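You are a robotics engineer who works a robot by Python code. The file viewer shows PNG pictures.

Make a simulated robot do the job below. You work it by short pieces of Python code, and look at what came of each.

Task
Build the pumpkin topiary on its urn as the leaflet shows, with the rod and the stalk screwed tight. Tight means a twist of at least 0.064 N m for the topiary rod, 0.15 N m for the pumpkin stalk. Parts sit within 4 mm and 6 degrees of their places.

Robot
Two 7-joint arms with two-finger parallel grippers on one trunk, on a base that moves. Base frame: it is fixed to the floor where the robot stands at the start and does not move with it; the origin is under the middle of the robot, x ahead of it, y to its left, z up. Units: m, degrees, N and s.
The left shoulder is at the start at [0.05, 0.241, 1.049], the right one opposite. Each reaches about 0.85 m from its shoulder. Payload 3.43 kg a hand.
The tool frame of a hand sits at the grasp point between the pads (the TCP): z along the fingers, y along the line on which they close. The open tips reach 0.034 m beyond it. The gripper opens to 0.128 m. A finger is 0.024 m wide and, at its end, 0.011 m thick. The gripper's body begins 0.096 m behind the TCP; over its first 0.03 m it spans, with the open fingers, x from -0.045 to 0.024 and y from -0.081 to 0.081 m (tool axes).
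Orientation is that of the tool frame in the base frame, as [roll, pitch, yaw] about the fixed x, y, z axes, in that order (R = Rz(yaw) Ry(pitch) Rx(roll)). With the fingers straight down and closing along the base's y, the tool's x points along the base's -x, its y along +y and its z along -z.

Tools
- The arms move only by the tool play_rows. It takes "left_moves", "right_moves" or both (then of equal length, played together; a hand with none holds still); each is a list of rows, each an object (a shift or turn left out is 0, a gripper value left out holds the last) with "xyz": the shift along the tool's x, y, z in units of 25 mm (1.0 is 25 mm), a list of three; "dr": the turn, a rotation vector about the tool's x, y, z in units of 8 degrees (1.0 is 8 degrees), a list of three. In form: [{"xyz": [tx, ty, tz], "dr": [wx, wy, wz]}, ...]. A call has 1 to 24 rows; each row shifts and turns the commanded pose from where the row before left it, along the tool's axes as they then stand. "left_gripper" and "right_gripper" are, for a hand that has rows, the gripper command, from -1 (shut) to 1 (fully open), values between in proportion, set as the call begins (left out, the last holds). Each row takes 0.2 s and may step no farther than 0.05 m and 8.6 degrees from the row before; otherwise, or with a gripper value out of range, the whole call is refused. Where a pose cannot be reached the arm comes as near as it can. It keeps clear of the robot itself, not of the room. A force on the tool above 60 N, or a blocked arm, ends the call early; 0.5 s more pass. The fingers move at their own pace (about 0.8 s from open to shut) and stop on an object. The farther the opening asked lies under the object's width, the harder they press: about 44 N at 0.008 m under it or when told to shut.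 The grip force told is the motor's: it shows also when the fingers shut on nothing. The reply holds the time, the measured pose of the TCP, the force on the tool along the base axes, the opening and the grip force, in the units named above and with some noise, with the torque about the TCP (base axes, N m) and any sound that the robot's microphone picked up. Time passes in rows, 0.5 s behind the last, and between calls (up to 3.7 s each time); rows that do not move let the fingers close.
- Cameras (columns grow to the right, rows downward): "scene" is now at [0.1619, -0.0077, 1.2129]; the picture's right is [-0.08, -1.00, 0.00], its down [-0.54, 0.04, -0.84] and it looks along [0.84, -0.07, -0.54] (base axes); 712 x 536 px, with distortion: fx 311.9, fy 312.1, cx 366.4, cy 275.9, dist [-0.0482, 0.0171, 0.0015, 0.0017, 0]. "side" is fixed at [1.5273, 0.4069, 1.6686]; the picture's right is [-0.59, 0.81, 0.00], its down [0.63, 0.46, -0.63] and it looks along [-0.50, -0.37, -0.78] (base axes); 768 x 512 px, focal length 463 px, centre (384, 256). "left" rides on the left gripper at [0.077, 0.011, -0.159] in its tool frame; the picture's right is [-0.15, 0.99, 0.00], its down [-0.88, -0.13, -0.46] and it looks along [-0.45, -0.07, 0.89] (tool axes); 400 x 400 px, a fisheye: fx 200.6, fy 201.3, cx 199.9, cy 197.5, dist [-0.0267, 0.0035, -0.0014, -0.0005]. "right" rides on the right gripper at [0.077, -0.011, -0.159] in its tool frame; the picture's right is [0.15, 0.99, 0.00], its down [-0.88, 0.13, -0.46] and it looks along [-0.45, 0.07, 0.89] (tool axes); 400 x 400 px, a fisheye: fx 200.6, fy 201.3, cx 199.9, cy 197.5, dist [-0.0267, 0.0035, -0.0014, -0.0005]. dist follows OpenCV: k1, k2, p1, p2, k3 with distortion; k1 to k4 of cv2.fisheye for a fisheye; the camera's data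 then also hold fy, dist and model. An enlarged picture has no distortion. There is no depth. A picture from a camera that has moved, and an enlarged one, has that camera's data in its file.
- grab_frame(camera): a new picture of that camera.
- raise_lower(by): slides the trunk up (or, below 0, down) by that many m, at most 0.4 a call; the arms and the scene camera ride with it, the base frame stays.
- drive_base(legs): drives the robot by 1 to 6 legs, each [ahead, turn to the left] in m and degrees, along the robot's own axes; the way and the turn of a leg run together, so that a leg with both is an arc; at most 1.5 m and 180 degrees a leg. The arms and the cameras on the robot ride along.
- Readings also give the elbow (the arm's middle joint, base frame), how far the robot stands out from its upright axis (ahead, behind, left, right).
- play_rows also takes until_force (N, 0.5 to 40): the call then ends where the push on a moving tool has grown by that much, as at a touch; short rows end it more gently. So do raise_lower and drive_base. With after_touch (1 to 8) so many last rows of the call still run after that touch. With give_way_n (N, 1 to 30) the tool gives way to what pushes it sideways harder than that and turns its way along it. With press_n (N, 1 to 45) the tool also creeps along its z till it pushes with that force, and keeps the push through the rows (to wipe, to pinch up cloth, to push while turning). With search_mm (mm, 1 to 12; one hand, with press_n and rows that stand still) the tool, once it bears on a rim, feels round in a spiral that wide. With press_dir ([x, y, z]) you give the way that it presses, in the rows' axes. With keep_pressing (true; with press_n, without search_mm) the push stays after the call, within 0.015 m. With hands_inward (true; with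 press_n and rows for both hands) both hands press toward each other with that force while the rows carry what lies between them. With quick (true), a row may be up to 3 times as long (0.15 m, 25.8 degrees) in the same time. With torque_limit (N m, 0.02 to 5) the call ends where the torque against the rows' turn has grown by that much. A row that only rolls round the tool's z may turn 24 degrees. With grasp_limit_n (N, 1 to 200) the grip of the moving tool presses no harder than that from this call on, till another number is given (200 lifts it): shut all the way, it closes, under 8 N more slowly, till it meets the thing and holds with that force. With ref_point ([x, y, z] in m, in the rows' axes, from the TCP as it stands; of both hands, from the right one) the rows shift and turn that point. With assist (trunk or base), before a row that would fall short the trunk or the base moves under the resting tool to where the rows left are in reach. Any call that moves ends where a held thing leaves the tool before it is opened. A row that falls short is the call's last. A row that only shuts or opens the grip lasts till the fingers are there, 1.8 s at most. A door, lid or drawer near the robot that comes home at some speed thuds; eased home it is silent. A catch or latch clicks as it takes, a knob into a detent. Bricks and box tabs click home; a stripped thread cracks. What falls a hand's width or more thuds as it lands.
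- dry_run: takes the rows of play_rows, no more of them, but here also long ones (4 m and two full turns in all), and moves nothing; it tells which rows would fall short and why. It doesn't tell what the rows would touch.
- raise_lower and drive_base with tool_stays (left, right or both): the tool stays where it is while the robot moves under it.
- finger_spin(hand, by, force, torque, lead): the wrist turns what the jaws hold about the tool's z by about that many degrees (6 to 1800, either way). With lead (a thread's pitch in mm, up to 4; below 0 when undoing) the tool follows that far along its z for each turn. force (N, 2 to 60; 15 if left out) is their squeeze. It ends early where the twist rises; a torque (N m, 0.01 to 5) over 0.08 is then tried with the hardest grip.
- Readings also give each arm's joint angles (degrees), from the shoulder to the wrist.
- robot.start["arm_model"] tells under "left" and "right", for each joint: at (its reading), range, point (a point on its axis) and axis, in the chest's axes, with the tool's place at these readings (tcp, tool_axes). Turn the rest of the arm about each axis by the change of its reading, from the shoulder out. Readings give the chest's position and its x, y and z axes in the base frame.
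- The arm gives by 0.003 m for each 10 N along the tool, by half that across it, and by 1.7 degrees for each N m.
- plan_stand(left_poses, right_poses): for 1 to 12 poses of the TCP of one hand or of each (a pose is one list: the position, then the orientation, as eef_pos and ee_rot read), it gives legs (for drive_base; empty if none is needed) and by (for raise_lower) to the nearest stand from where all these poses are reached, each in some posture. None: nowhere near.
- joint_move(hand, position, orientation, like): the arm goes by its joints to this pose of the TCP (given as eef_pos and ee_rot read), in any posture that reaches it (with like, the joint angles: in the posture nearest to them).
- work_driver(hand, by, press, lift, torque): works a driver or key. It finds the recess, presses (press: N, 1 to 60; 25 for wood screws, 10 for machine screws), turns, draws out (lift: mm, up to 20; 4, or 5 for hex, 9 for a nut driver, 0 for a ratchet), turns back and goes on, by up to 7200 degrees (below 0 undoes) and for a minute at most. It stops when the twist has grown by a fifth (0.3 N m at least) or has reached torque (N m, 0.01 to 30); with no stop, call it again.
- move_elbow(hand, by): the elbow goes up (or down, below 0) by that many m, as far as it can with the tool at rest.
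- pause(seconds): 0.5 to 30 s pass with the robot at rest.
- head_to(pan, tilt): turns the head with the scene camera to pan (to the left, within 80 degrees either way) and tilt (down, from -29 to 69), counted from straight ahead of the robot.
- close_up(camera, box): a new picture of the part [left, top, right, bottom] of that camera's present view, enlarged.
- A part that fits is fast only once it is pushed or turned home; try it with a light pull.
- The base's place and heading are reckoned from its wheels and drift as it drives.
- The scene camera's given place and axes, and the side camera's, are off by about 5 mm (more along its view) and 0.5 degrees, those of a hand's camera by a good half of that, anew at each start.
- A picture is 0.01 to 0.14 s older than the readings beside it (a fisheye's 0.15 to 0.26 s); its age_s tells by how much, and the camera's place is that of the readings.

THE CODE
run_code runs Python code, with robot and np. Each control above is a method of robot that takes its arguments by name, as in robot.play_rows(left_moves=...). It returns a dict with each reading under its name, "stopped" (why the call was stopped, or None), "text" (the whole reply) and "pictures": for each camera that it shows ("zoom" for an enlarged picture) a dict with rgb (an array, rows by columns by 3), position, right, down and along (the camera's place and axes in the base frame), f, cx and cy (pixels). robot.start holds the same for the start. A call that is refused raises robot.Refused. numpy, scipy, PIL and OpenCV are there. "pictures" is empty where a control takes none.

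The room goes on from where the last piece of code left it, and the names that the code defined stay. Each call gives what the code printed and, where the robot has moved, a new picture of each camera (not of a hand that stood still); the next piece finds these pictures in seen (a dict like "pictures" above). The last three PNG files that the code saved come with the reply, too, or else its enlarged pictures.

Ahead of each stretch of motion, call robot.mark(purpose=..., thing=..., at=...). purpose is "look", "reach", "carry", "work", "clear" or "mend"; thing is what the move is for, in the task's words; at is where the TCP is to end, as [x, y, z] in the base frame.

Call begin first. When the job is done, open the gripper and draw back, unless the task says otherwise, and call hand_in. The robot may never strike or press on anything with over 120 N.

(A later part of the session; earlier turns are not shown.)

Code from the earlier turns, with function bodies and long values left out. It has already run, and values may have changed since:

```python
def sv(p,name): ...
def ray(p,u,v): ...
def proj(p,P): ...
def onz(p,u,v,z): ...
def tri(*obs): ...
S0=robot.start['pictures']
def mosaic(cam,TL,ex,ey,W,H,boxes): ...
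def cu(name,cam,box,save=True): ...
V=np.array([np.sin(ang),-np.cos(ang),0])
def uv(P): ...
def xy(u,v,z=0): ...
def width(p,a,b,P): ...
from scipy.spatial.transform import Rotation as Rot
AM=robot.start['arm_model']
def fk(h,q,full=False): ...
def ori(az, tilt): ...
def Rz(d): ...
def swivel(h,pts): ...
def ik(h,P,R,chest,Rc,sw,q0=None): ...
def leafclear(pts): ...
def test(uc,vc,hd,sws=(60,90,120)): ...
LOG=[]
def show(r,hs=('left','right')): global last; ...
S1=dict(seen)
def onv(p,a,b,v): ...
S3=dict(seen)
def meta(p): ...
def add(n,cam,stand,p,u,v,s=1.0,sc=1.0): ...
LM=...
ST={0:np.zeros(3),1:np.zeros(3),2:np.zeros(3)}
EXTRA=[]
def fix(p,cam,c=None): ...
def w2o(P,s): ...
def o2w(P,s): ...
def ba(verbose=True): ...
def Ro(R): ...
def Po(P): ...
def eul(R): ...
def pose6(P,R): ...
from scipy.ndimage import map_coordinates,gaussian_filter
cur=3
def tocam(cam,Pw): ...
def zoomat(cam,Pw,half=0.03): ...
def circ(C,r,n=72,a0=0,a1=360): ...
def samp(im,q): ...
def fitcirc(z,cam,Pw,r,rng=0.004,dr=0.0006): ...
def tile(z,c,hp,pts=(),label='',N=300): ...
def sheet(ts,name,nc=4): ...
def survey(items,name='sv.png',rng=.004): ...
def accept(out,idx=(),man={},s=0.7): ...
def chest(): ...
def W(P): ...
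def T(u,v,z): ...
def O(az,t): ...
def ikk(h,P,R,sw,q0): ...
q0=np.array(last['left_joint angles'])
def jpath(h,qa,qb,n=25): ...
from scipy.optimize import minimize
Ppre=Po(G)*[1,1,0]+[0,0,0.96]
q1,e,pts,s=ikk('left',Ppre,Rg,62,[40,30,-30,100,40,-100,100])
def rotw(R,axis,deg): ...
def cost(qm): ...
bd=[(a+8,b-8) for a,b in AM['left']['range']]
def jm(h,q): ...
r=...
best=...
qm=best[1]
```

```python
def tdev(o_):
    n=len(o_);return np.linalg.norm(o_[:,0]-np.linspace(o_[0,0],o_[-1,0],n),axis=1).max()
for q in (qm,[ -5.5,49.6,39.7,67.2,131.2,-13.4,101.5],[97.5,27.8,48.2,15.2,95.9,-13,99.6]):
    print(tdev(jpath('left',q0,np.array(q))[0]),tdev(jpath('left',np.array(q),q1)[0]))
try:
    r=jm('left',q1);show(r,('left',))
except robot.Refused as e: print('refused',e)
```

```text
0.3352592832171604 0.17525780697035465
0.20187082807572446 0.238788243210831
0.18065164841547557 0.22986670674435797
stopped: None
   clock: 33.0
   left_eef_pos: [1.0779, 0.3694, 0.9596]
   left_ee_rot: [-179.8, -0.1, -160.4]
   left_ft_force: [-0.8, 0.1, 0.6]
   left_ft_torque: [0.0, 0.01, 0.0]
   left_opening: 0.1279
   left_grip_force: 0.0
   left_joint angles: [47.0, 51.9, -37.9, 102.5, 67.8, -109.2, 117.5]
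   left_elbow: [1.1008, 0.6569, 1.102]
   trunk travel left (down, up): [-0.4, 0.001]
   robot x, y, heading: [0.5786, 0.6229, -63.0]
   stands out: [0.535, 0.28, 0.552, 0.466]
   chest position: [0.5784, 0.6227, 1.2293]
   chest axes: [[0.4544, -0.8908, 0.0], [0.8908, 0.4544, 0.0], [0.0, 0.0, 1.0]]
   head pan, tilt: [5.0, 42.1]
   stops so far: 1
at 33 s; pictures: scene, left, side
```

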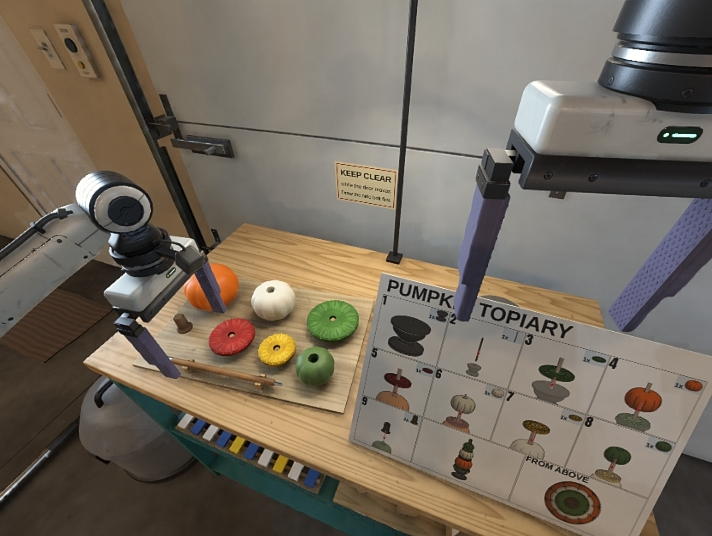

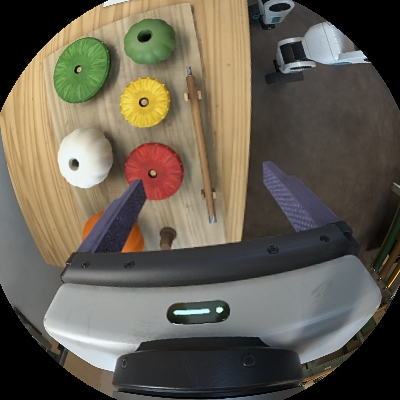

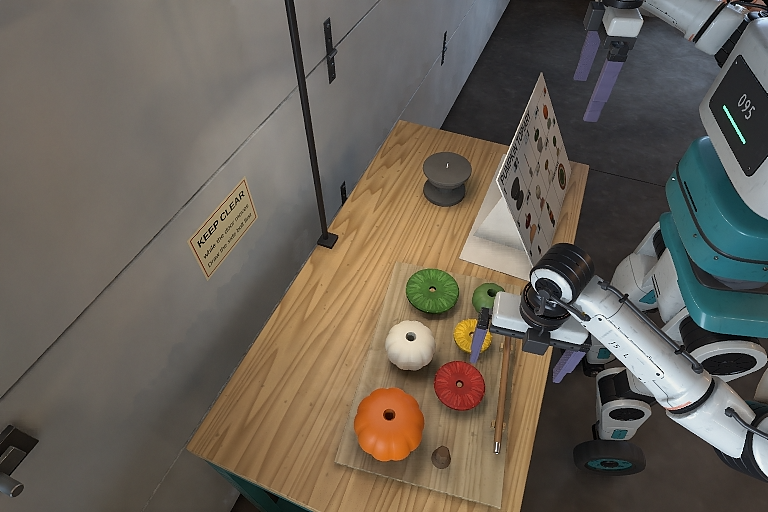

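```python
def pose(h,r=None):
    r=last if r is None else r
    return np.array(r[h+'_eef_pos']),Rot.from_euler('xyz',r[h+'_ee_rot'],degrees=True).as_matrix()
o=survey([('left',n) for n in('gw','rw','yw','wp','gp','rs','rt','stt','b1','b2')]+[('scene','b2'),('scene','stt')])
z1=cu('tipA','left',[105,160,175,230]);z2=cu('tipB','left',[235,140,305,210])
P,R=pose('left');ts=[]
for z,sg in((z1,-1),(z2,1)):
    pts=[P+R@[x,sg*(0.064+y),0.034] for x in(-.012,.012) for y in (0,.011)]
    t,M=tile(z,(200,200),200,proj(fix(z,'left'),pts),N=600);ts.append(t)
    print(proj(z,pts)*1.5,proj(fix(z,'left'),pts)*1.5)
sheet(ts,'tips.png',2);import os;os.remove('tipA.png');os.remove('tipB.png')
```

```text
0 left gw [-2.9 -2.6  0. ] r 7.4 s 2.61
1 left rw [-2.  -0.8  0. ] r 7.5 s 2.39
2 left yw [-2.8 -1.3  0. ] r 7.5 s 2.87
3 left wp [-1.7 -2.2  0. ] r 10.5 s 2.12
4 left gp [-2.8 -2.4  0. ] r 9.7 s 2.12
[[365.5549 317.4507]
 [291.9959 327.3091]
 [318.0337 163.4339]
 [240.8293 174.3481]] [[392.5717 333.164 ]
 [320.4595 342.7029]
 [347.5484 182.6953]
 [271.9932 193.2639]]
[[189.5711 367.4173]
 [264.4538 357.3816]
 [188.5848 211.4332]
 [267.5425 200.2711]] [[199.82   385.5124]
 [273.4905 375.7674]
 [198.91   233.1218]
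 [276.4576 222.2745]]
at 33 s; pictures: sv.png, tips.png
```

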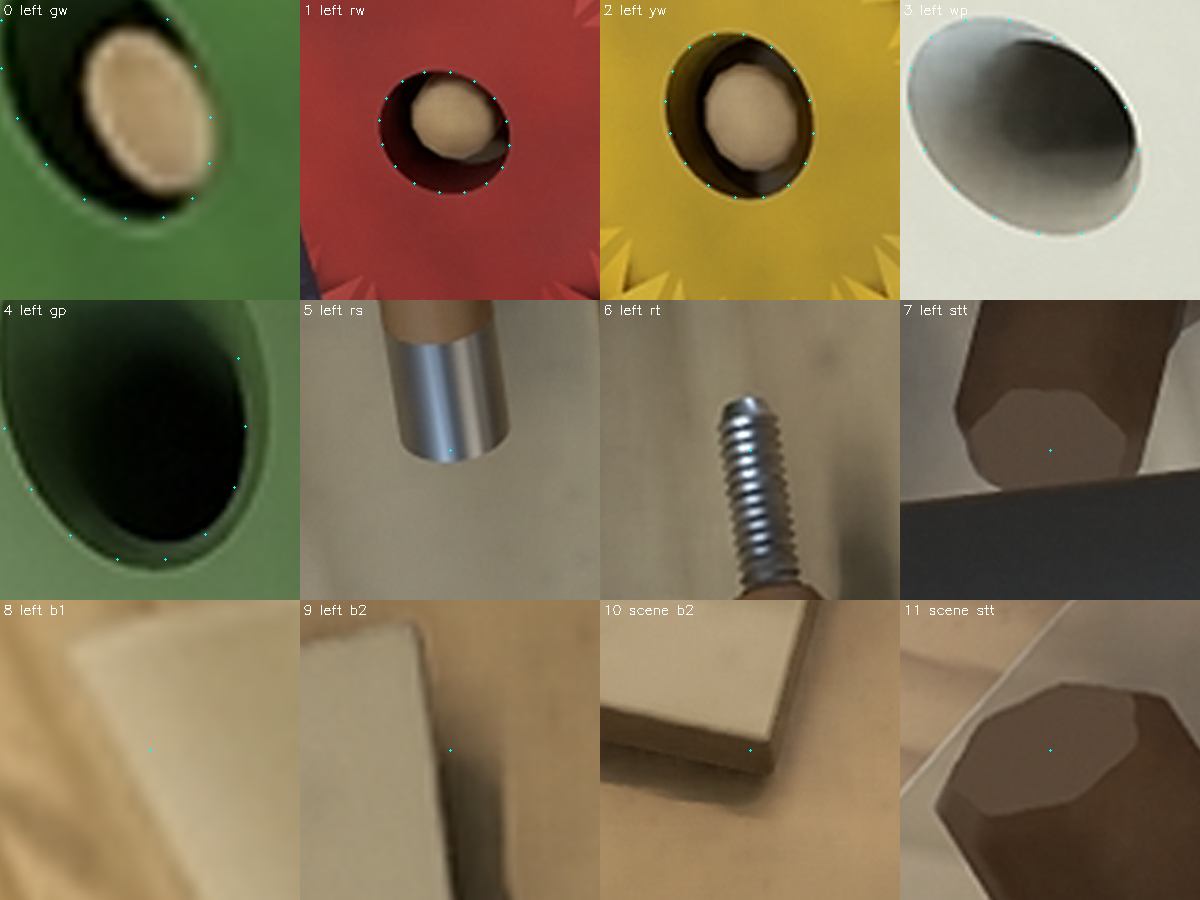

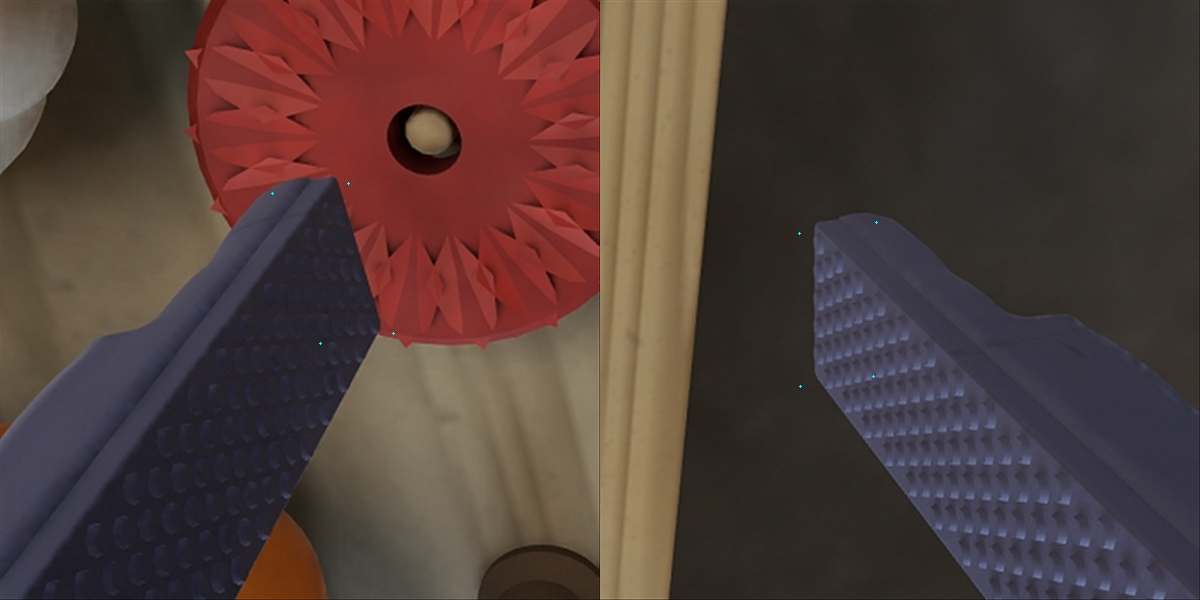

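```python
for h in('left','right'):
    for i in range(2):
        p=robot.grab_frame(camera=h)['pictures'][h];P,R=pose(h);print(h,R.T@(p['position']-P),R.T@p['right'],R.T@p['along'])
    for S_,rr in((S0,robot.start),(S1,LOG[1]),(S3,LOG[3])):
        p=S_[h];P,R=pose(h,rr);print(h,R.T@(p['position']-P),R.T@p['right'],R.T@p['along'])
z3=cu('tipC','right',[95,140,165,210],False);z4=cu('tipD','right',[225,160,295,230],False)
P,R=pose('right');ts=[]
for z,sg in((z3,-1),(z4,1)):
    pts=[P+R@[x,sg*(0.064+y),0.034] for x in(-.012,.012) for y in (0,)]
    t,M=tile(z,(200,200),200,proj(fix(z,'right'),pts),N=600);ts.append(np.clip(t*1.5,0,255).astype(np.uint8))
sheet(ts,'tips.png',2)
```

```text
left [ 0.0767  0.0111 -0.1605] [-0.1462  0.9892  0.0006] [-0.4495 -0.0669  0.8908]
left [ 0.0767  0.0111 -0.1605] [-0.1462  0.9892  0.0006] [-0.4495 -0.0669  0.8908]
left [ 0.0753  0.0098 -0.1609] [-0.1455  0.9893 -0.0016] [-0.4532 -0.0652  0.889 ]
left [ 0.0773  0.0128 -0.1602] [-0.1463  0.9892 -0.0012] [-0.4523 -0.0658  0.8894]
left [ 0.0768  0.0133 -0.1603] [-0.1473  0.9891  0.0003] [-0.4521 -0.0676  0.8895]
right [ 0.0764 -0.011  -0.1587] [0.1462 0.9893 0.    ] [-0.45    0.0664  0.8906]
right [ 0.0764 -0.011  -0.1587] [0.1462 0.9893 0.    ] [-0.45    0.0664  0.8906]
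right [ 0.0773 -0.0109 -0.1585] [ 0.1466  0.9893 -0.0006] [-0.4518  0.0676  0.8895]
right [ 0.0774 -0.0107 -0.1595] [0.1468 0.9892 0.001 ] [-0.4509  0.066   0.8901]
right [ 0.0773 -0.0108 -0.1576] [0.1476 0.989  0.0006] [-0.4504  0.0666  0.8904]
at 33 s; pictures: tips.png
```

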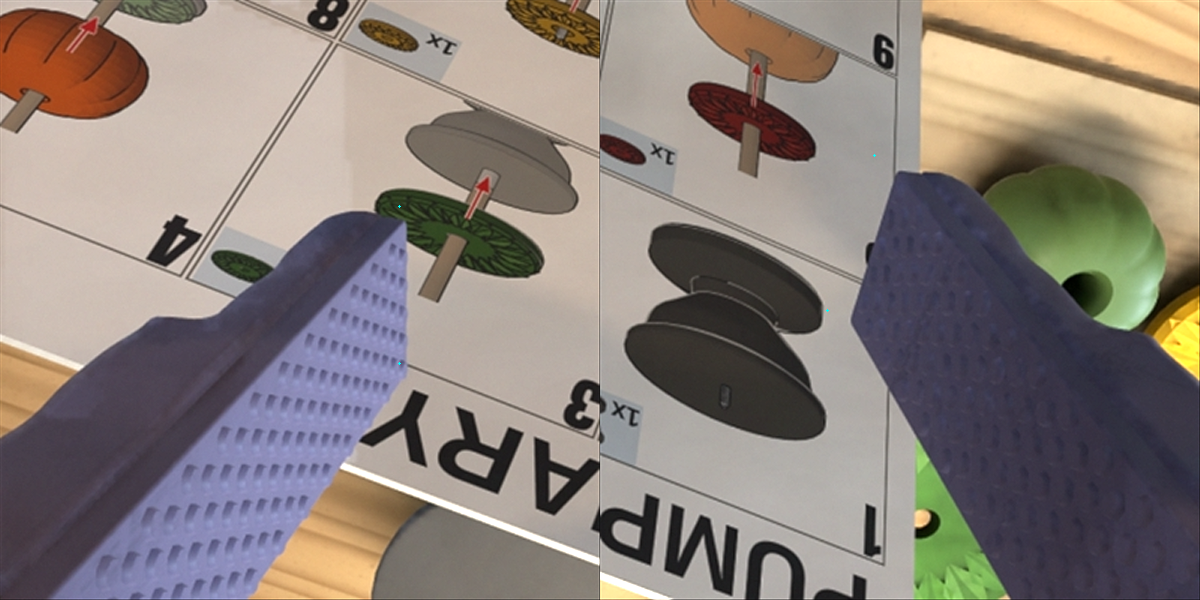

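```python
def mount(h):
    s=1 if h=='left' else -1
    r_=np.array([-s*.1463,.9892,0]);a=np.array([-.4505,-s*.0666,.8903]);r_/=np.linalg.norm(r_);a-=r_*(a@r_);a/=np.linalg.norm(a)
    return np.array([.0768,s*.0111,-.159]),np.stack([r_,np.cross(a,r_),a],1)
def cpose(h,p=None):
    p=robot.grab_frame(camera=h)['pictures'][h] if p is None else p
    t,B=mount(h);R=Rot.from_matrix(np.stack([p['right'],p['down'],p['along']],1)@B.T).as_matrix()
    return np.array(p['position'])-R@t,R
LM['tip']=np.array([.012,.064,.034]);EXTRA.append(lambda L,C,S:(L['tip']-[.012,.064,.034])/[.0007,.0005,.0007])
def addtip(h,z,sx,sy,u,v):
    P,R=cpose(h);add(lambda L,S:P+R@(L['tip']*[sx,sy,1]),h,cur,z,u,v,1.5,1.5)
addtip('left',z1,1,-1,336,176);addtip('left',z1,-1,-1,381,328);addtip('left',z2,1,1,214,222);addtip('left',z2,-1,1,214,377)
addtip('right',z3,1,-1,406,221);addtip('right',z3,-1,-1,407,375);addtip('right',z4,1,1,297,171);addtip('right',z4,-1,1,251,322)
accept(o,range(4),{5:(153,133),6:(145,102),8:(72,48),9:(116,25),10:(168,140),11:(142,149)},s=1)
ba()
for h in('left','right'): P,R=cpose(h);print(P,eul(R),last[h+'_eef_pos'])
```

```text
rms 0.5737809567725418
side [-0.1  0.7  1.9] [-0.02  0.04  0.44]
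scene [-2.8  4.   4. ] [-0.1   0.23  0.06]
left [-1.2  0.3 -2.1] [ 0.34 -0.5   0.  ]
right [-2.8 -2.   0.1] [-0.4   0.45  0.31]
stand 1 [-0.0433  0.0022] -1.99
stand 2 [-0.0445  0.0034] -2.08
stand 3 [-0.0422  0.0026] -1.69
gw [0.5947 0.2689 0.8374]
wp [0.744  0.2665 0.8793]
op [0.9044 0.2481 0.8947]
rw [0.7812 0.1539 0.8372]
yw [0.671  0.1582 0.8374]
gp [0.5774 0.1466 0.8658]
b1 [0.534  0.3775 0.8111]
b2 [0.4967 0.0907 0.8109]
b3 [0.95   0.0322 0.811 ]
b4 [0.9902 0.3154 0.8111]
stud [0.2617 0.3434 0.9053]
studf [0.2618 0.3433 0.8916]
rs [0.8751 0.0605 0.8299]
rt [0.6214 0.0933 0.8299]
stt [0.9142 0.1461 0.8516]
tip [-0.3882  0.114   0.0339]
[1.0779 0.3693 0.961 ] [-179.7756   -0.1634 -160.3923] [1.0779, 0.3694, 0.9596]
[0.6203 0.2531 1.1928] [-179.9946   -0.0323  116.9908] [0.6201, 0.2533, 1.1931]
at 33 s; pictures: none, as the robot has not moved
```

```python
from scipy.spatial.transform import Slerp
CMD={}
def sync(h): CMD[h]=cpose(h)
def gcmd(w): return float(np.clip(2*w/0.128-1,-1,1))
def dense(start,wps,blend=0.05):
    Ps=[start[0]]+[np.array(w[0]) for w in wps];Rs=[start[1]]+[w[1] for w in wps]
    sl=Slerp(np.arange(len(Rs)),Rot.from_matrix(np.array(Rs)))
    X=[np.r_[p,i] for i,p in enumerate(Ps)];out=[X[0]]
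    for i in range(1,len(X)-1):
        b=wps[i-1][2] if len(wps[i-1])>2 else blend
        fa=min(.5,b/max(np.linalg.norm(Ps[i]-Ps[i-1]),1e-6));fb=min(.5,b/max(np.linalg.norm(Ps[i+1]-Ps[i]),1e-6))
        a=X[i]+(X[i-1]-X[i])*fa;c=X[i]+(X[i+1]-X[i])*fb
        out+=list(np.linspace(out[-1],a,20)[1:]);out+=[(1-t)**2*a+2*t*(1-t)*X[i]+t*t*c for t in np.linspace(0,1,20)[1:]]
    out+=list(np.linspace(out[-1],X[-1],20)[1:]);return np.array(out),sl
def plan(h,wps,v=.04,w=7.5,n=None,start=None,ease=(True,True)):
    start=CMD[h] if start is None else start
    X,sl=dense(start,wps);R=sl(np.clip(X[:,3],0,len(wps)))
    c=np.maximum(np.linalg.norm(np.diff(X[:,:3],axis=0),axis=1)/v,np.degrees((R[:-1].inv()*R[1:]).magnitude())/w)+1e-9
    s=np.r_[0,np.cumsum(c)]
    def prof(n):
        k=np.ones(n)
        for i in range(n):
            if ease[0]: k[i]=min(k[i],(i+1)/2.5)
            if ease[1]: k[i]=min(k[i],(n-i)/2.5)
        return k
    m=1
    while prof(m).sum()<s[-1]: m+=1
    n=m if n is None else max(n,m);k=np.cumsum(prof(n));k*=s[-1]/k[-1]
    Y=np.stack([np.interp(k,s,X[:,j]) for j in range(4)],1)
    return [(y[:3],sl(np.clip(y[3],0,len(wps))).as_matrix()) for y in Y]
def rows(start,poses):
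    out=[];P,R=start
    for p,r_ in poses:
        out.append({'xyz':(R.T@(p-P)/.025).tolist(),'dr':(np.degrees(Rot.from_matrix(R.T@r_).as_rotvec())/8).tolist()});P,R=p,r_
    return out
def brief(r,hs):
    global last
    last=r;LOG.append({k:v for k,v in r.items() if k!='pictures'})
    skip=('left_','right_','trunk travel','robot x','stands out','chest','head pan','clock','stops so far')
    print('t',r['clock'],'stopped:',r['stopped'],[l for l in r['text'].split('\n') if not l.startswith(skip)],'chest z',r['chest position'][2])
    for h in hs: print(' ',h,W(r[h+'_eef_pos']),r[h+'_ee_rot'],'F',r[h+'_ft_force'],'M',r[h+'_ft_torque'],'open',r[h+'_opening'],r[h+'_grip_force'],'\n     q',r[h+'_joint angles'],'elb',W(r[h+'_elbow']).round(3))
def play(h,poses,grip=None,**kw):
    for i in range(0,len(poses),24):
        ps=poses[i:i+24];a={h+'_moves':rows(CMD[h],ps)}
        if grip is not None and i==0: a[h+'_gripper']=gcmd(grip)
        r=robot.play_rows(**a,**kw);CMD[h]=ps[-1];brief(r,[h])
        if r['stopped']: sync(h);break
    return r
def go(h,wps,grip=None,v=.04,w=7.5,n=None,**kw): return play(h,plan(h,wps,v,w,n),grip,**kw)
def dry(h,poses):
    st=max(1,int(np.ceil(len(poses)/24)));ps=poses[::-1][::st][::-1]
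    return robot.dry_run(**{h+'_moves':rows(CMD[h],ps)})['text']
def hold(h,grip,n=1,**kw): return play(h,[CMD[h]]*n,grip,**kw)
sync('left');sync('right')
rd=uv(LM['rs'])-uv(LM['rt']);azr=np.degrees(np.arctan2(rd[1],rd[0]));RODL=np.linalg.norm(rd)
rdir=(LM['rt']-LM['rs'])/RODL;G=Po(LM['rs']+0.135*rdir);Rg=O(azr,0);Pg=G+[0,0,.021]
robot.mark(purpose='reach',thing='topiary rod',at=Pg.round(3).tolist())
r=go('left',[(Pg+[0,0,.05],Rg),(Pg,Rg)],grip=.029,v=.014)
print(W(cpose('left')[0]),W(Pg))
z=cu('l_grip','left',[140,130,270,260])
```

```text
t 35.4 stopped: None ["left joints allow a turn about the tool's z of: [290.0, -70.0]"] chest z 1.2292
  left [0.7413 0.0768 0.8501] [180.0, 0.1, -160.1] F [-0.4, 0.1, -0.1] M [-0.01, -0.01, 0.0] open 0.0296 0.1 
     q [39.2, 50.0, -46.6, 98.0, 60.3, -94.1, 117.6] elb [ 0.829 -0.211  1.074]
[0.7417 0.0761 0.8497] [0.7412 0.0778 0.8509]
at 35 s; pictures: scene, left, side, l_grip.png
```

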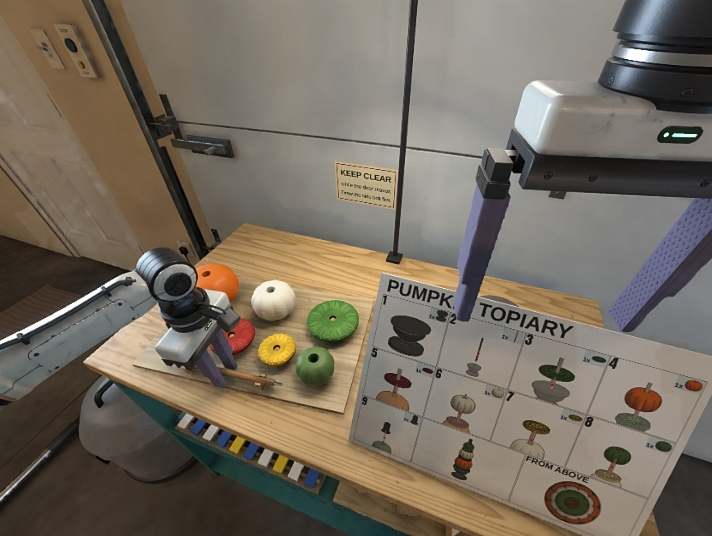

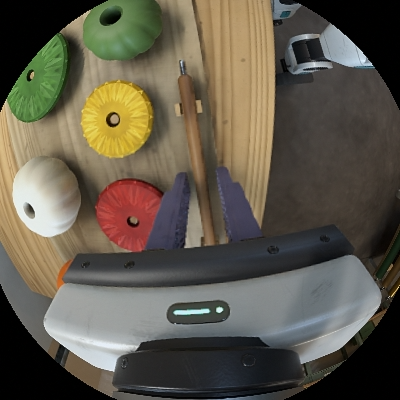

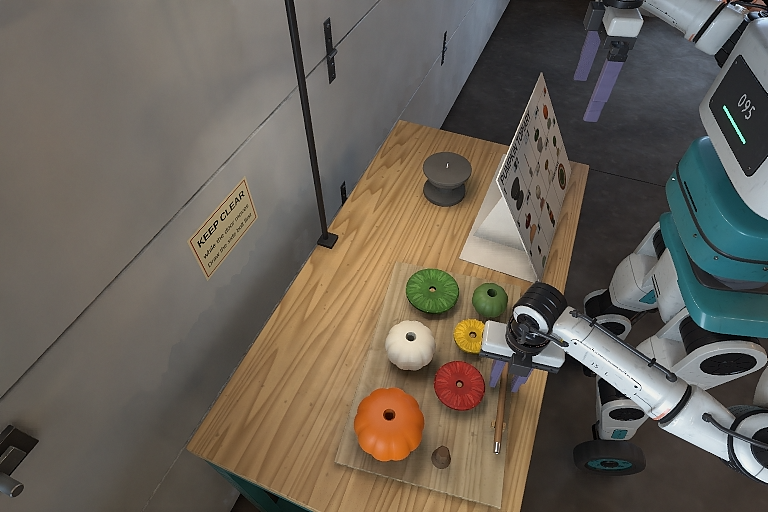

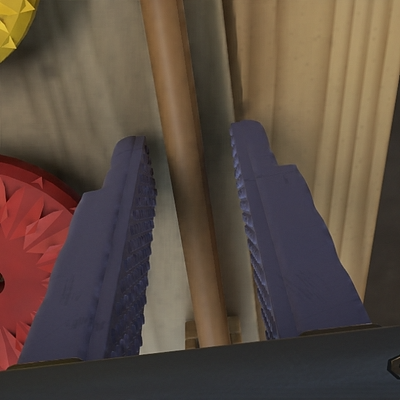

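```python
P,R=cpose('left');rodL=dict(s=R.T@(Po(LM['rs'])-P),t=R.T@(Po(LM['rt'])-P));print(rodL)
for k in rodL: rodL[k][1]=0
r=play('left',[(CMD['left'][0]+Ro(V)*.001,Rg)],grip=0)
def play2(pl,pr,gl=None,gr=None,**kw):
    n=max(len(pl),len(pr));pl=pl+[pl[-1]]*(n-len(pl));pr=pr+[pr[-1]]*(n-len(pr))
    for i in range(0,n,24):
        a=dict(left_moves=rows(CMD['left'],pl[i:i+24]),right_moves=rows(CMD['right'],pr[i:i+24]))
        if i==0 and gl is not None:a['left_gripper']=gcmd(gl)
        if i==0 and gr is not None:a['right_gripper']=gcmd(gr)
        r=robot.play_rows(**a,**kw);CMD['left']=pl[i:i+24][-1];CMD['right']=pr[i:i+24][-1];brief(r,['left','right'])
        if r['stopped']: sync('left');sync('right');break
    return r
RL=O(0,-45);PL=T(.58,.11,1.12)
zR=-RL[:,0];xR=RL[:,1]*np.sign(RL[:,1]@Ro(-V));RR=np.stack([xR,np.cross(zR,xR),zR],1)
PR=PL+RL@(rodL['t']-[.05,0,0])
if 0.008<r['left_opening']<0.016:
    pl=plan('left',[(Pg+[0,0,.07],Rg,.035),(PL,RL)],v=.03,w=6)
    pr=plan('right',[(PR-.095*zR,RR)],n=len(pl))
    print(len(pl),len(pr),dry('left',pl),dry('right',pr))
    robot.mark(purpose='carry',thing='topiary rod',at=PL.round(3).tolist())
    r=play2(pl,pr,gr=.036)
```

```text
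{'s': array([-0.1342, -0.0022,  0.0201]), 't': array([ 0.1216, -0.0012,  0.0196])}
t 36.1 stopped: None ["left joints allow a turn about the tool's z of: [290.0, -70.0]"] chest z 1.2292
  left [0.7417 0.0782 0.8491] [180.0, 0.1, -160.1] F [1.0, -0.2, 0.2] M [0.0, -0.01, -0.02] open 0.0116 44.0 
     q [39.3, 49.8, -46.6, 97.7, 60.3, -94.1, 117.5] elb [ 0.824 -0.212  1.073]
13 13 every row is in reach every row is in reach
t 39.2 stopped: None ["left joints allow a turn about the tool's z of: [300.0, -50.0]", "right joints allow a turn about the tool's z of: [260.0, -90.0]"] chest z 1.2288
  left [0.5808 0.1107 1.1184] [179.4, -44.9, -167.1] F [0.0, -0.4, -0.7] M [0.01, -0.03, 0.0] open 0.0116 43.9 
     q [62.3, 43.5, -37.9, 94.5, 111.5, -99.1, 127.1] elb [ 0.825 -0.136  1.136]
  right [0.4487 0.1101 1.2237] [134.7, -0.2, 102.1] F [0.7, 0.6, -0.1] M [-0.02, 0.01, -0.03] open 0.0365 0.0 
     q [93.6, 34.9, -62.1, 113.6, -80.0, 71.1, -82.4] elb [0.013 0.126 1.255]
at 39 s; pictures: scene, right, left, side
```

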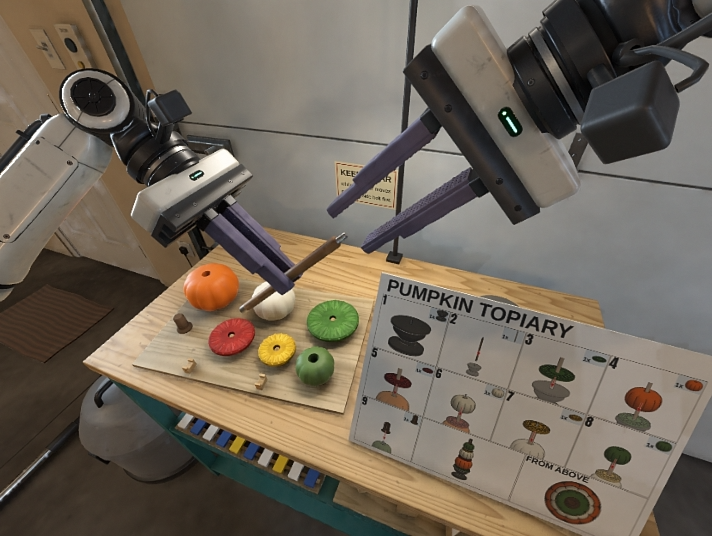

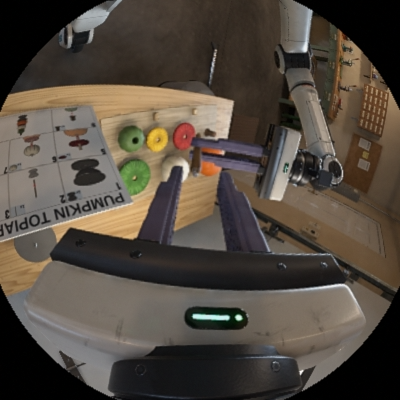

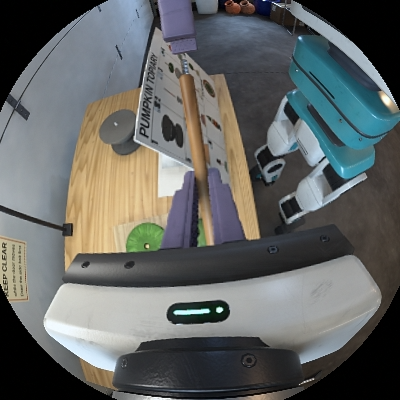

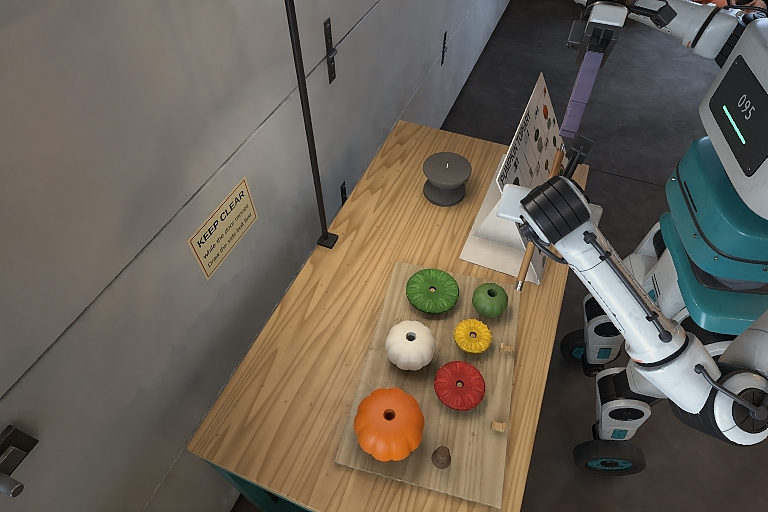

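```python
def Ow(P): return o2w(P,ST[cur])
def camo(z,cam):
    p=fix(z,cam)
    if cam=='side':
        p['position']=Po(p['position'])
        for k in('right','down','along'): p[k]=Ro(p[k])
    return p
def view(cam,P,half,pts=(),N=600,gain=1.,label=''):
    z=zoomat(cam,Ow(P),half);p=camo(z,cam);c=proj(p,P)[0]
    hp=np.linalg.norm(proj(p,P+half*p['right'])[0]-c)
    z2=dict(z);z2['rgb']=np.clip(np.asarray(z['rgb'],float)*gain,0,255)
    t,M=tile(z2,c,hp,proj(p,pts) if len(pts) else (),label or cam,N);return t,M,p,z
def edges(p,A,B,r,rng=.004):
    # image line of a cylinder's axis: returns two points on the plane through the camera
    im=gaussian_filter(np.sqrt(np.asarray(p['rgb'],float)+5),(.7,.7,0));o=p['position']
    n=np.cross(A-o,B-o);n/=np.linalg.norm(n);t=np.linspace(0,1,60)[:,None];d=max(.0002,np.linalg.norm((A+B)/2-o)/p['f'])
    def sc_(x):
        C=A+(B-A)*t+n*(x[0]+(x[1]-x[0])*t);s=1
        for g in(-1,1): s*=np.mean(np.sqrt(np.linalg.norm(samp(im,proj(p,C+g*n*(r+x[2]+d)))-samp(im,proj(p,C+g*n*(r+x[2]-d))),axis=1)))
        return -s+(1e3*max(0,abs(x[2])-.0004))**2
    g=np.linspace(-rng,rng,21);x0=min(([a,b,0] for a in g for b in g),key=sc_)
    s=minimize(sc_,x0,method='Nelder-Mead',options=dict(initial_simplex=np.array(x0)+np.vstack([np.zeros(3),np.eye(3)*.0003]),xatol=1e-5))
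    return n,s.x,-s.fun
Pl,Rl=cpose('left');Pr,Rr=cpose('right')
print(W(Pl),W(Pr))
tp=Pl+Rl@rodL['t'];sk=Pl+Rl@rodL['s'];ax=(sk-tp)/np.linalg.norm(sk-tp)
print('in right frame',Rr.T@(tp-Pr),Rr.T@(sk-Pr))
fin=[Pr+Rr@[x,y*.01825,.034] for x in(-.012,.012) for y in(-1,1)]
ts=[]
for cam in('left','scene','right','side'):
    t,M,p,z=view(cam,tp+(.02*ax if cam!='right' else .05*ax),.055,fin+[tp+ax*k for k in(0,.025,.05,.075,.1,.2,.2558)]);ts.append(t)
    n,x,s=edges(p,tp+.022*ax,tp+.07*ax,.0065);print(cam,Rr.T@n,x*1000,s)
sheet(ts,'h.png',2)
for cam in('scene','side','right'):
    t,M,p,z=view(cam,sk-.04*ax,.05);n,x,s=edges(p,sk-.08*ax,sk-.003*ax,.0065);print(cam,Rr.T@n,x*1000,s)
```

```text
[0.5806 0.1105 1.1189] [0.4481 0.1093 1.2237]
in right frame [-0.0022 -0.0003  0.0462] [ 0.0005 -0.0006  0.3021]
left [-0.9984  0.056   0.0103] [-0.5083 -0.3963 -0.138 ] 3.3998765936235684
scene [-0.2089  0.9779  0.0034] [0.0666 0.0122 0.0095] 4.207285519292556
right [ 0.1691  0.9856 -0.0004] [-4.7125 -3.8707  0.2204] 2.8584980247241254
side [-0.999  -0.0435  0.0102] [-1.6924 -1.3603 -0.0947] 1.7949040128020914
scene [-0.2089  0.9779  0.0034] [ 0.1237 -0.0425  0.051 ] 4.285165780706208
side [-0.999  -0.0435  0.0102] [-1.2154 -1.0405 -0.0264] 4.750529050663626
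right [ 0.1691  0.9856 -0.0004] [-1.2502 -2.1359 -0.0447] 0.64669119118573
at 39 s; pictures: h.png
```

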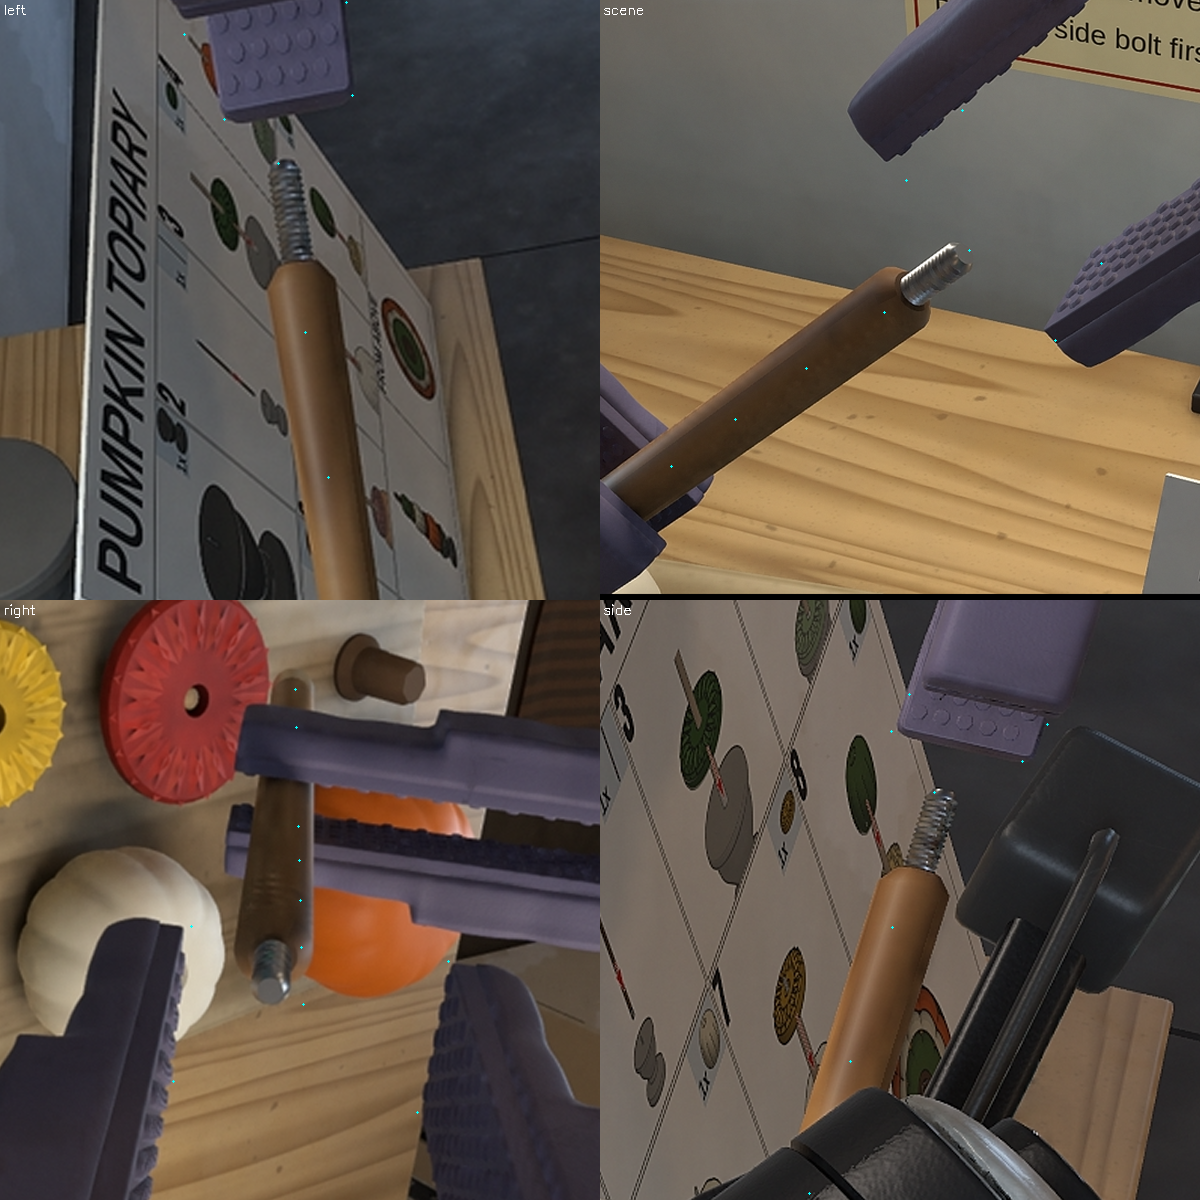

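```python
VW={}
for cam in('left','scene','right','side'):
    t,M,p,z=view(cam,tp+(.02*ax if cam!='right' else .05*ax),.055);VW[cam]=(M,z)
def addv(n,cam,M,z,a,b,s=1.5): add(n,cam,0 if cam=='side' else cur,z,(a-M[0,2])/M[0,0],(b-M[1,2])/M[1,1],s)
def toolpt(P,R,sx,sy,half,cam,stand):
    def g(L,S):
        X=P+R@np.array([sx*L['tip'][0],sy*(half+L['tip'][1]-.064),L['tip'][2]]);return o2w(X,S[stand]) if cam=='side' else X
    return g
for cam,sx,sy,a,b in[('scene',1,-1,445,331),('scene',-1,-1,490,249),('scene',1,1,288,161),('left',-1,-1,226,124),('left',1,-1,354,98),('side',-1,-1,296,131),('side',1,-1,432,161)]:
    addv(toolpt(Pr,Rr,sx,sy,.01825,cam,cur),cam,*VW[cam],a,b,2)
LM['h1']=Ow(tp)
for cam,a,b in[('left',285,161),('scene',362,255),('right',270,390),('side',342,192)]: addv('h1',cam,*VW[cam],a,b)
o=survey([('right',n) for n in('gw','rw','yw','gp','stud','stt')]+[('left','gw'),('left','stud')],rng=.006)
```

```text
0 right gw [ 1.  -1.1  0. ] r 7.3 s 2.23
1 right rw [ 1.4 -1.5  0. ] r 7.3 s 2.11
2 right yw [ 0.5 -1.3  0. ] r 7.3 s 2.45
3 right gp [ 0.6 -1.3  0. ] r 9.9 s 2.07
6 left gw [-1.3 -1.8  0. ] r 7.4 s 2.41
at 39 s; pictures: sv.png
```

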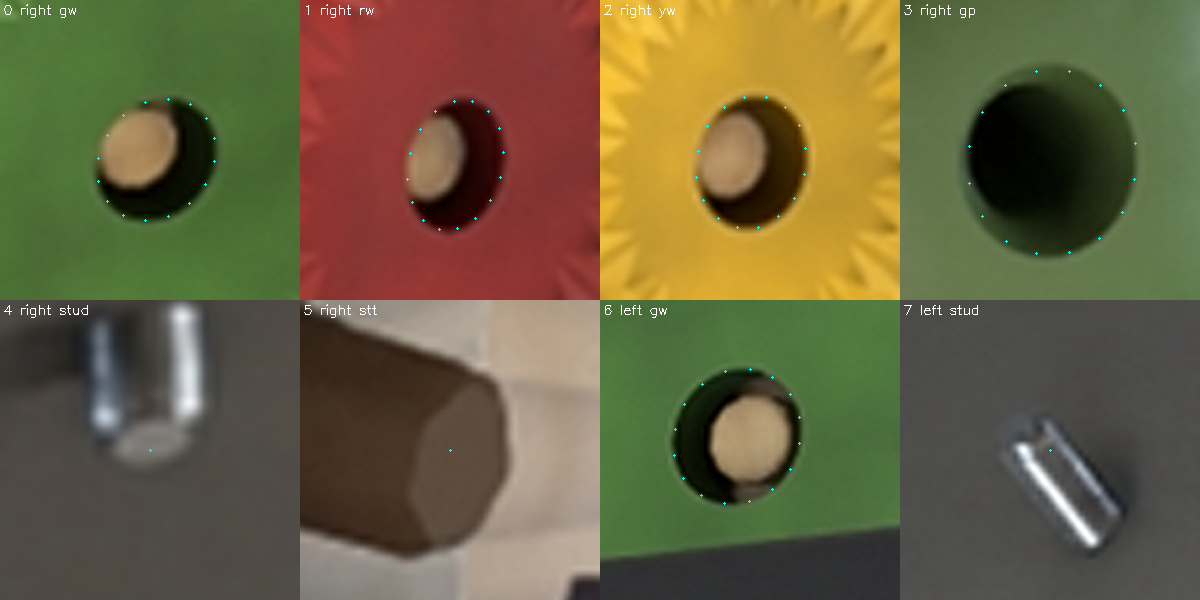

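```python
accept(o,[0,1,2,3,6],{4:(151,143),5:(160,162),7:(121,131)},s=1);ba()
def rodline(A,B,segs,r=.0065,rng=.004):
    # segs: (cam, from, to) distances from A along A->B ; returns corrected A,B
    L=np.linalg.norm(B-A);ax=(B-A)/L;e1=np.cross(ax,[.3,.8,.1]);e1/=np.linalg.norm(e1);e2=np.cross(ax,e1);M_=[];b=[]
    for cam,a0,a1 in segs:
        t,M,p,z=view(cam,A+ax*(a0+a1)/2,(a1-a0)*.6+.012);n,x,s=edges(p,A+ax*a0,A+ax*a1,r,rng);print('  ',cam,(x*1000).round(1),round(s,2))
        for a,xx in((a0,x[0]),(a1,x[1])):
            f=a/L;M_.append([(1-f)*n@e1,(1-f)*n@e2,f*n@e1,f*n@e2]);b.append(xx)
    M_=np.vstack([M_,np.eye(4)*.02]);b=np.r_[b,np.zeros(4)];x=np.linalg.lstsq(M_,b,rcond=None)[0];print('   res',((M_@x-b)[:-4]*1000).round(1))
    return A+x[0]*e1+x[1]*e2,B+x[2]*e1+x[3]*e2
tp=Po(LM['h1']);sk=tp+ax*.255
A,B=rodline(tp,sk,[('left',.022,.07),('scene',.022,.08),('scene',.17,.25),('right',.022,.07),('side',.17,.25),('side',.022,.05)])
print('right frame',Rr.T@(A-Pr),Rr.T@(B-Pr));print('left frame',Rl.T@(A-Pl),Rl.T@(B-Pl))
```

```text
big tool scene 3 [1.3 5.3] mm [0.3 1.1]
  big h1 scene 3 [3.9 1. ] mm [0.8 0.2]
  big h1 right 3 [6.2 2.4] mm [1.5 0.6]
  big gw left 3 [2.1 2.3] mm [1.  1.1]
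  big stud left 3 [3.1 2.9] mm [2.4 2.2]
rms 0.8100141951705355
side [-0.4  2.4 -0.2] [-0.01  0.    0.3 ]
scene [1.6 6.2 5.2] [ 0.   -0.06  0.2 ]
left [-1.7  0.4 -2.7] [ 0.35 -0.39  0.03]
right [-1.9 -1.1 -1.1] [-0.27  0.26  0.32]
stand 1 [-0.0439  0.002 ] -2.11
stand 2 [-0.045   0.0033] -2.19
stand 3 [-0.0434  0.0023] -1.81
gw [0.5956 0.2691 0.8361]
wp [0.7455 0.2664 0.8782]
op [0.9064 0.2474 0.8939]
rw [0.7826 0.1534 0.8359]
yw [0.672  0.1579 0.836 ]
gp [0.578  0.1466 0.8643]
b1 [0.5354 0.3778 0.8104]
b2 [0.4969 0.0903 0.8103]
b3 [0.9515 0.0308 0.8105]
b4 [0.9926 0.3145 0.8104]
stud [0.2619 0.3447 0.9041]
studf [0.2619 0.3446 0.89  ]
rs [0.8766 0.0594 0.8289]
rt [0.6219 0.0928 0.8288]
stt [0.916  0.1451 0.8508]
tip [-0.3881  0.1139  0.0333]
h1 [0.4787 0.1099 1.1889]
   left [0.9 1.1 0. ] 3.66
   scene [ 0.7  0.9 -0. ] 3.87
   scene [1.5 1.8 0. ] 4.39
   right [-1.1 -0.4  0.1] 3.05
   side [0.5 0.6 0. ] 4.36
   side [ 0.1  0.3 -0.1] 2.33
   res [-0.3 -0.4 -0.8 -0.5 -0.3  0.2  0.8  0.6  0.2 -0.   0.6  0.4]
right frame [-0.0016 -0.0042  0.0454] [ 0.001  -0.0022  0.3004]
left frame [0.1224 0.0005 0.0235] [-0.1326  0.0005  0.0218]
at 39 s; pictures: 204_zoom.png, 206_zoom.png, 208_zoom.png
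```

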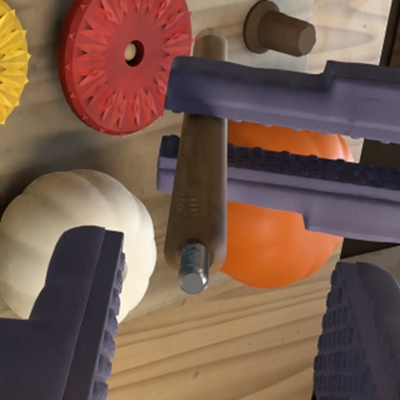

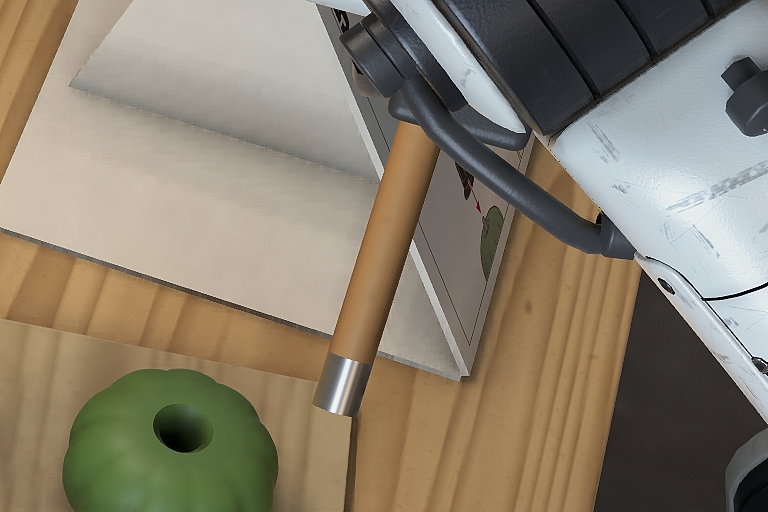

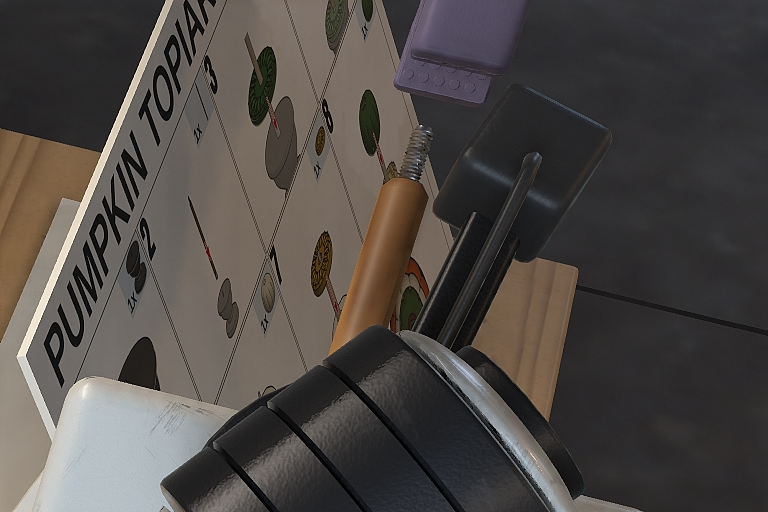

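```python
def align(R,z):
    v=np.cross(R[:,2],z);return Rot.from_rotvec(v).as_matrix()@R
ax=(B-A)/np.linalg.norm(B-A);RR2=align(Rr,ax);PR2=A+.05*ax-Rr[:,1]*.0004
sync('right')
robot.mark(purpose='reach',thing='topiary rod',at=PR2.round(3).tolist())
r=go('right',[(PR2-.06*ax,RR2),(PR2,RR2)],v=.02)
Pl,Rl=cpose('left');Pr,Rr=cpose('right');print(W(Pl),Rr.T@(A-Pr),Rr.T@(B-Pr))
fin=[Pr+Rr@[x,y*.01825,zz] for x in(-.012,.012) for y in(-1,1) for zz in(.034,0,-.03)]
ts=[]
for cam in('left','scene','right','side'):
    t,M,p,z=view(cam,A+.06*ax,.05,fin+[A+ax*k for k in(0,.025,.05,.075,.09,.1,.2,.255)],gain=1.3);ts.append(t)
sheet(ts,'h.png',2)
```

```text
t 41.0 stopped: None ["right joints allow a turn about the tool's z of: [250.0, -90.0]"] chest z 1.2288
  right [0.5149 0.1119 1.1544] [134.4, -0.3, 102.5] F [0.0, 0.1, -0.4] M [0.01, -0.01, 0.0] open 0.0365 0.0 
     q [87.4, 26.1, -69.9, 110.2, -92.3, 63.5, -80.6] elb [0.063 0.139 1.224]
[0.5808 0.1093 1.1201] [ 0.0003 -0.0004 -0.0498] [ 0.0008 -0.001   0.2052]
at 41 s; pictures: scene, right, side, h.png
```

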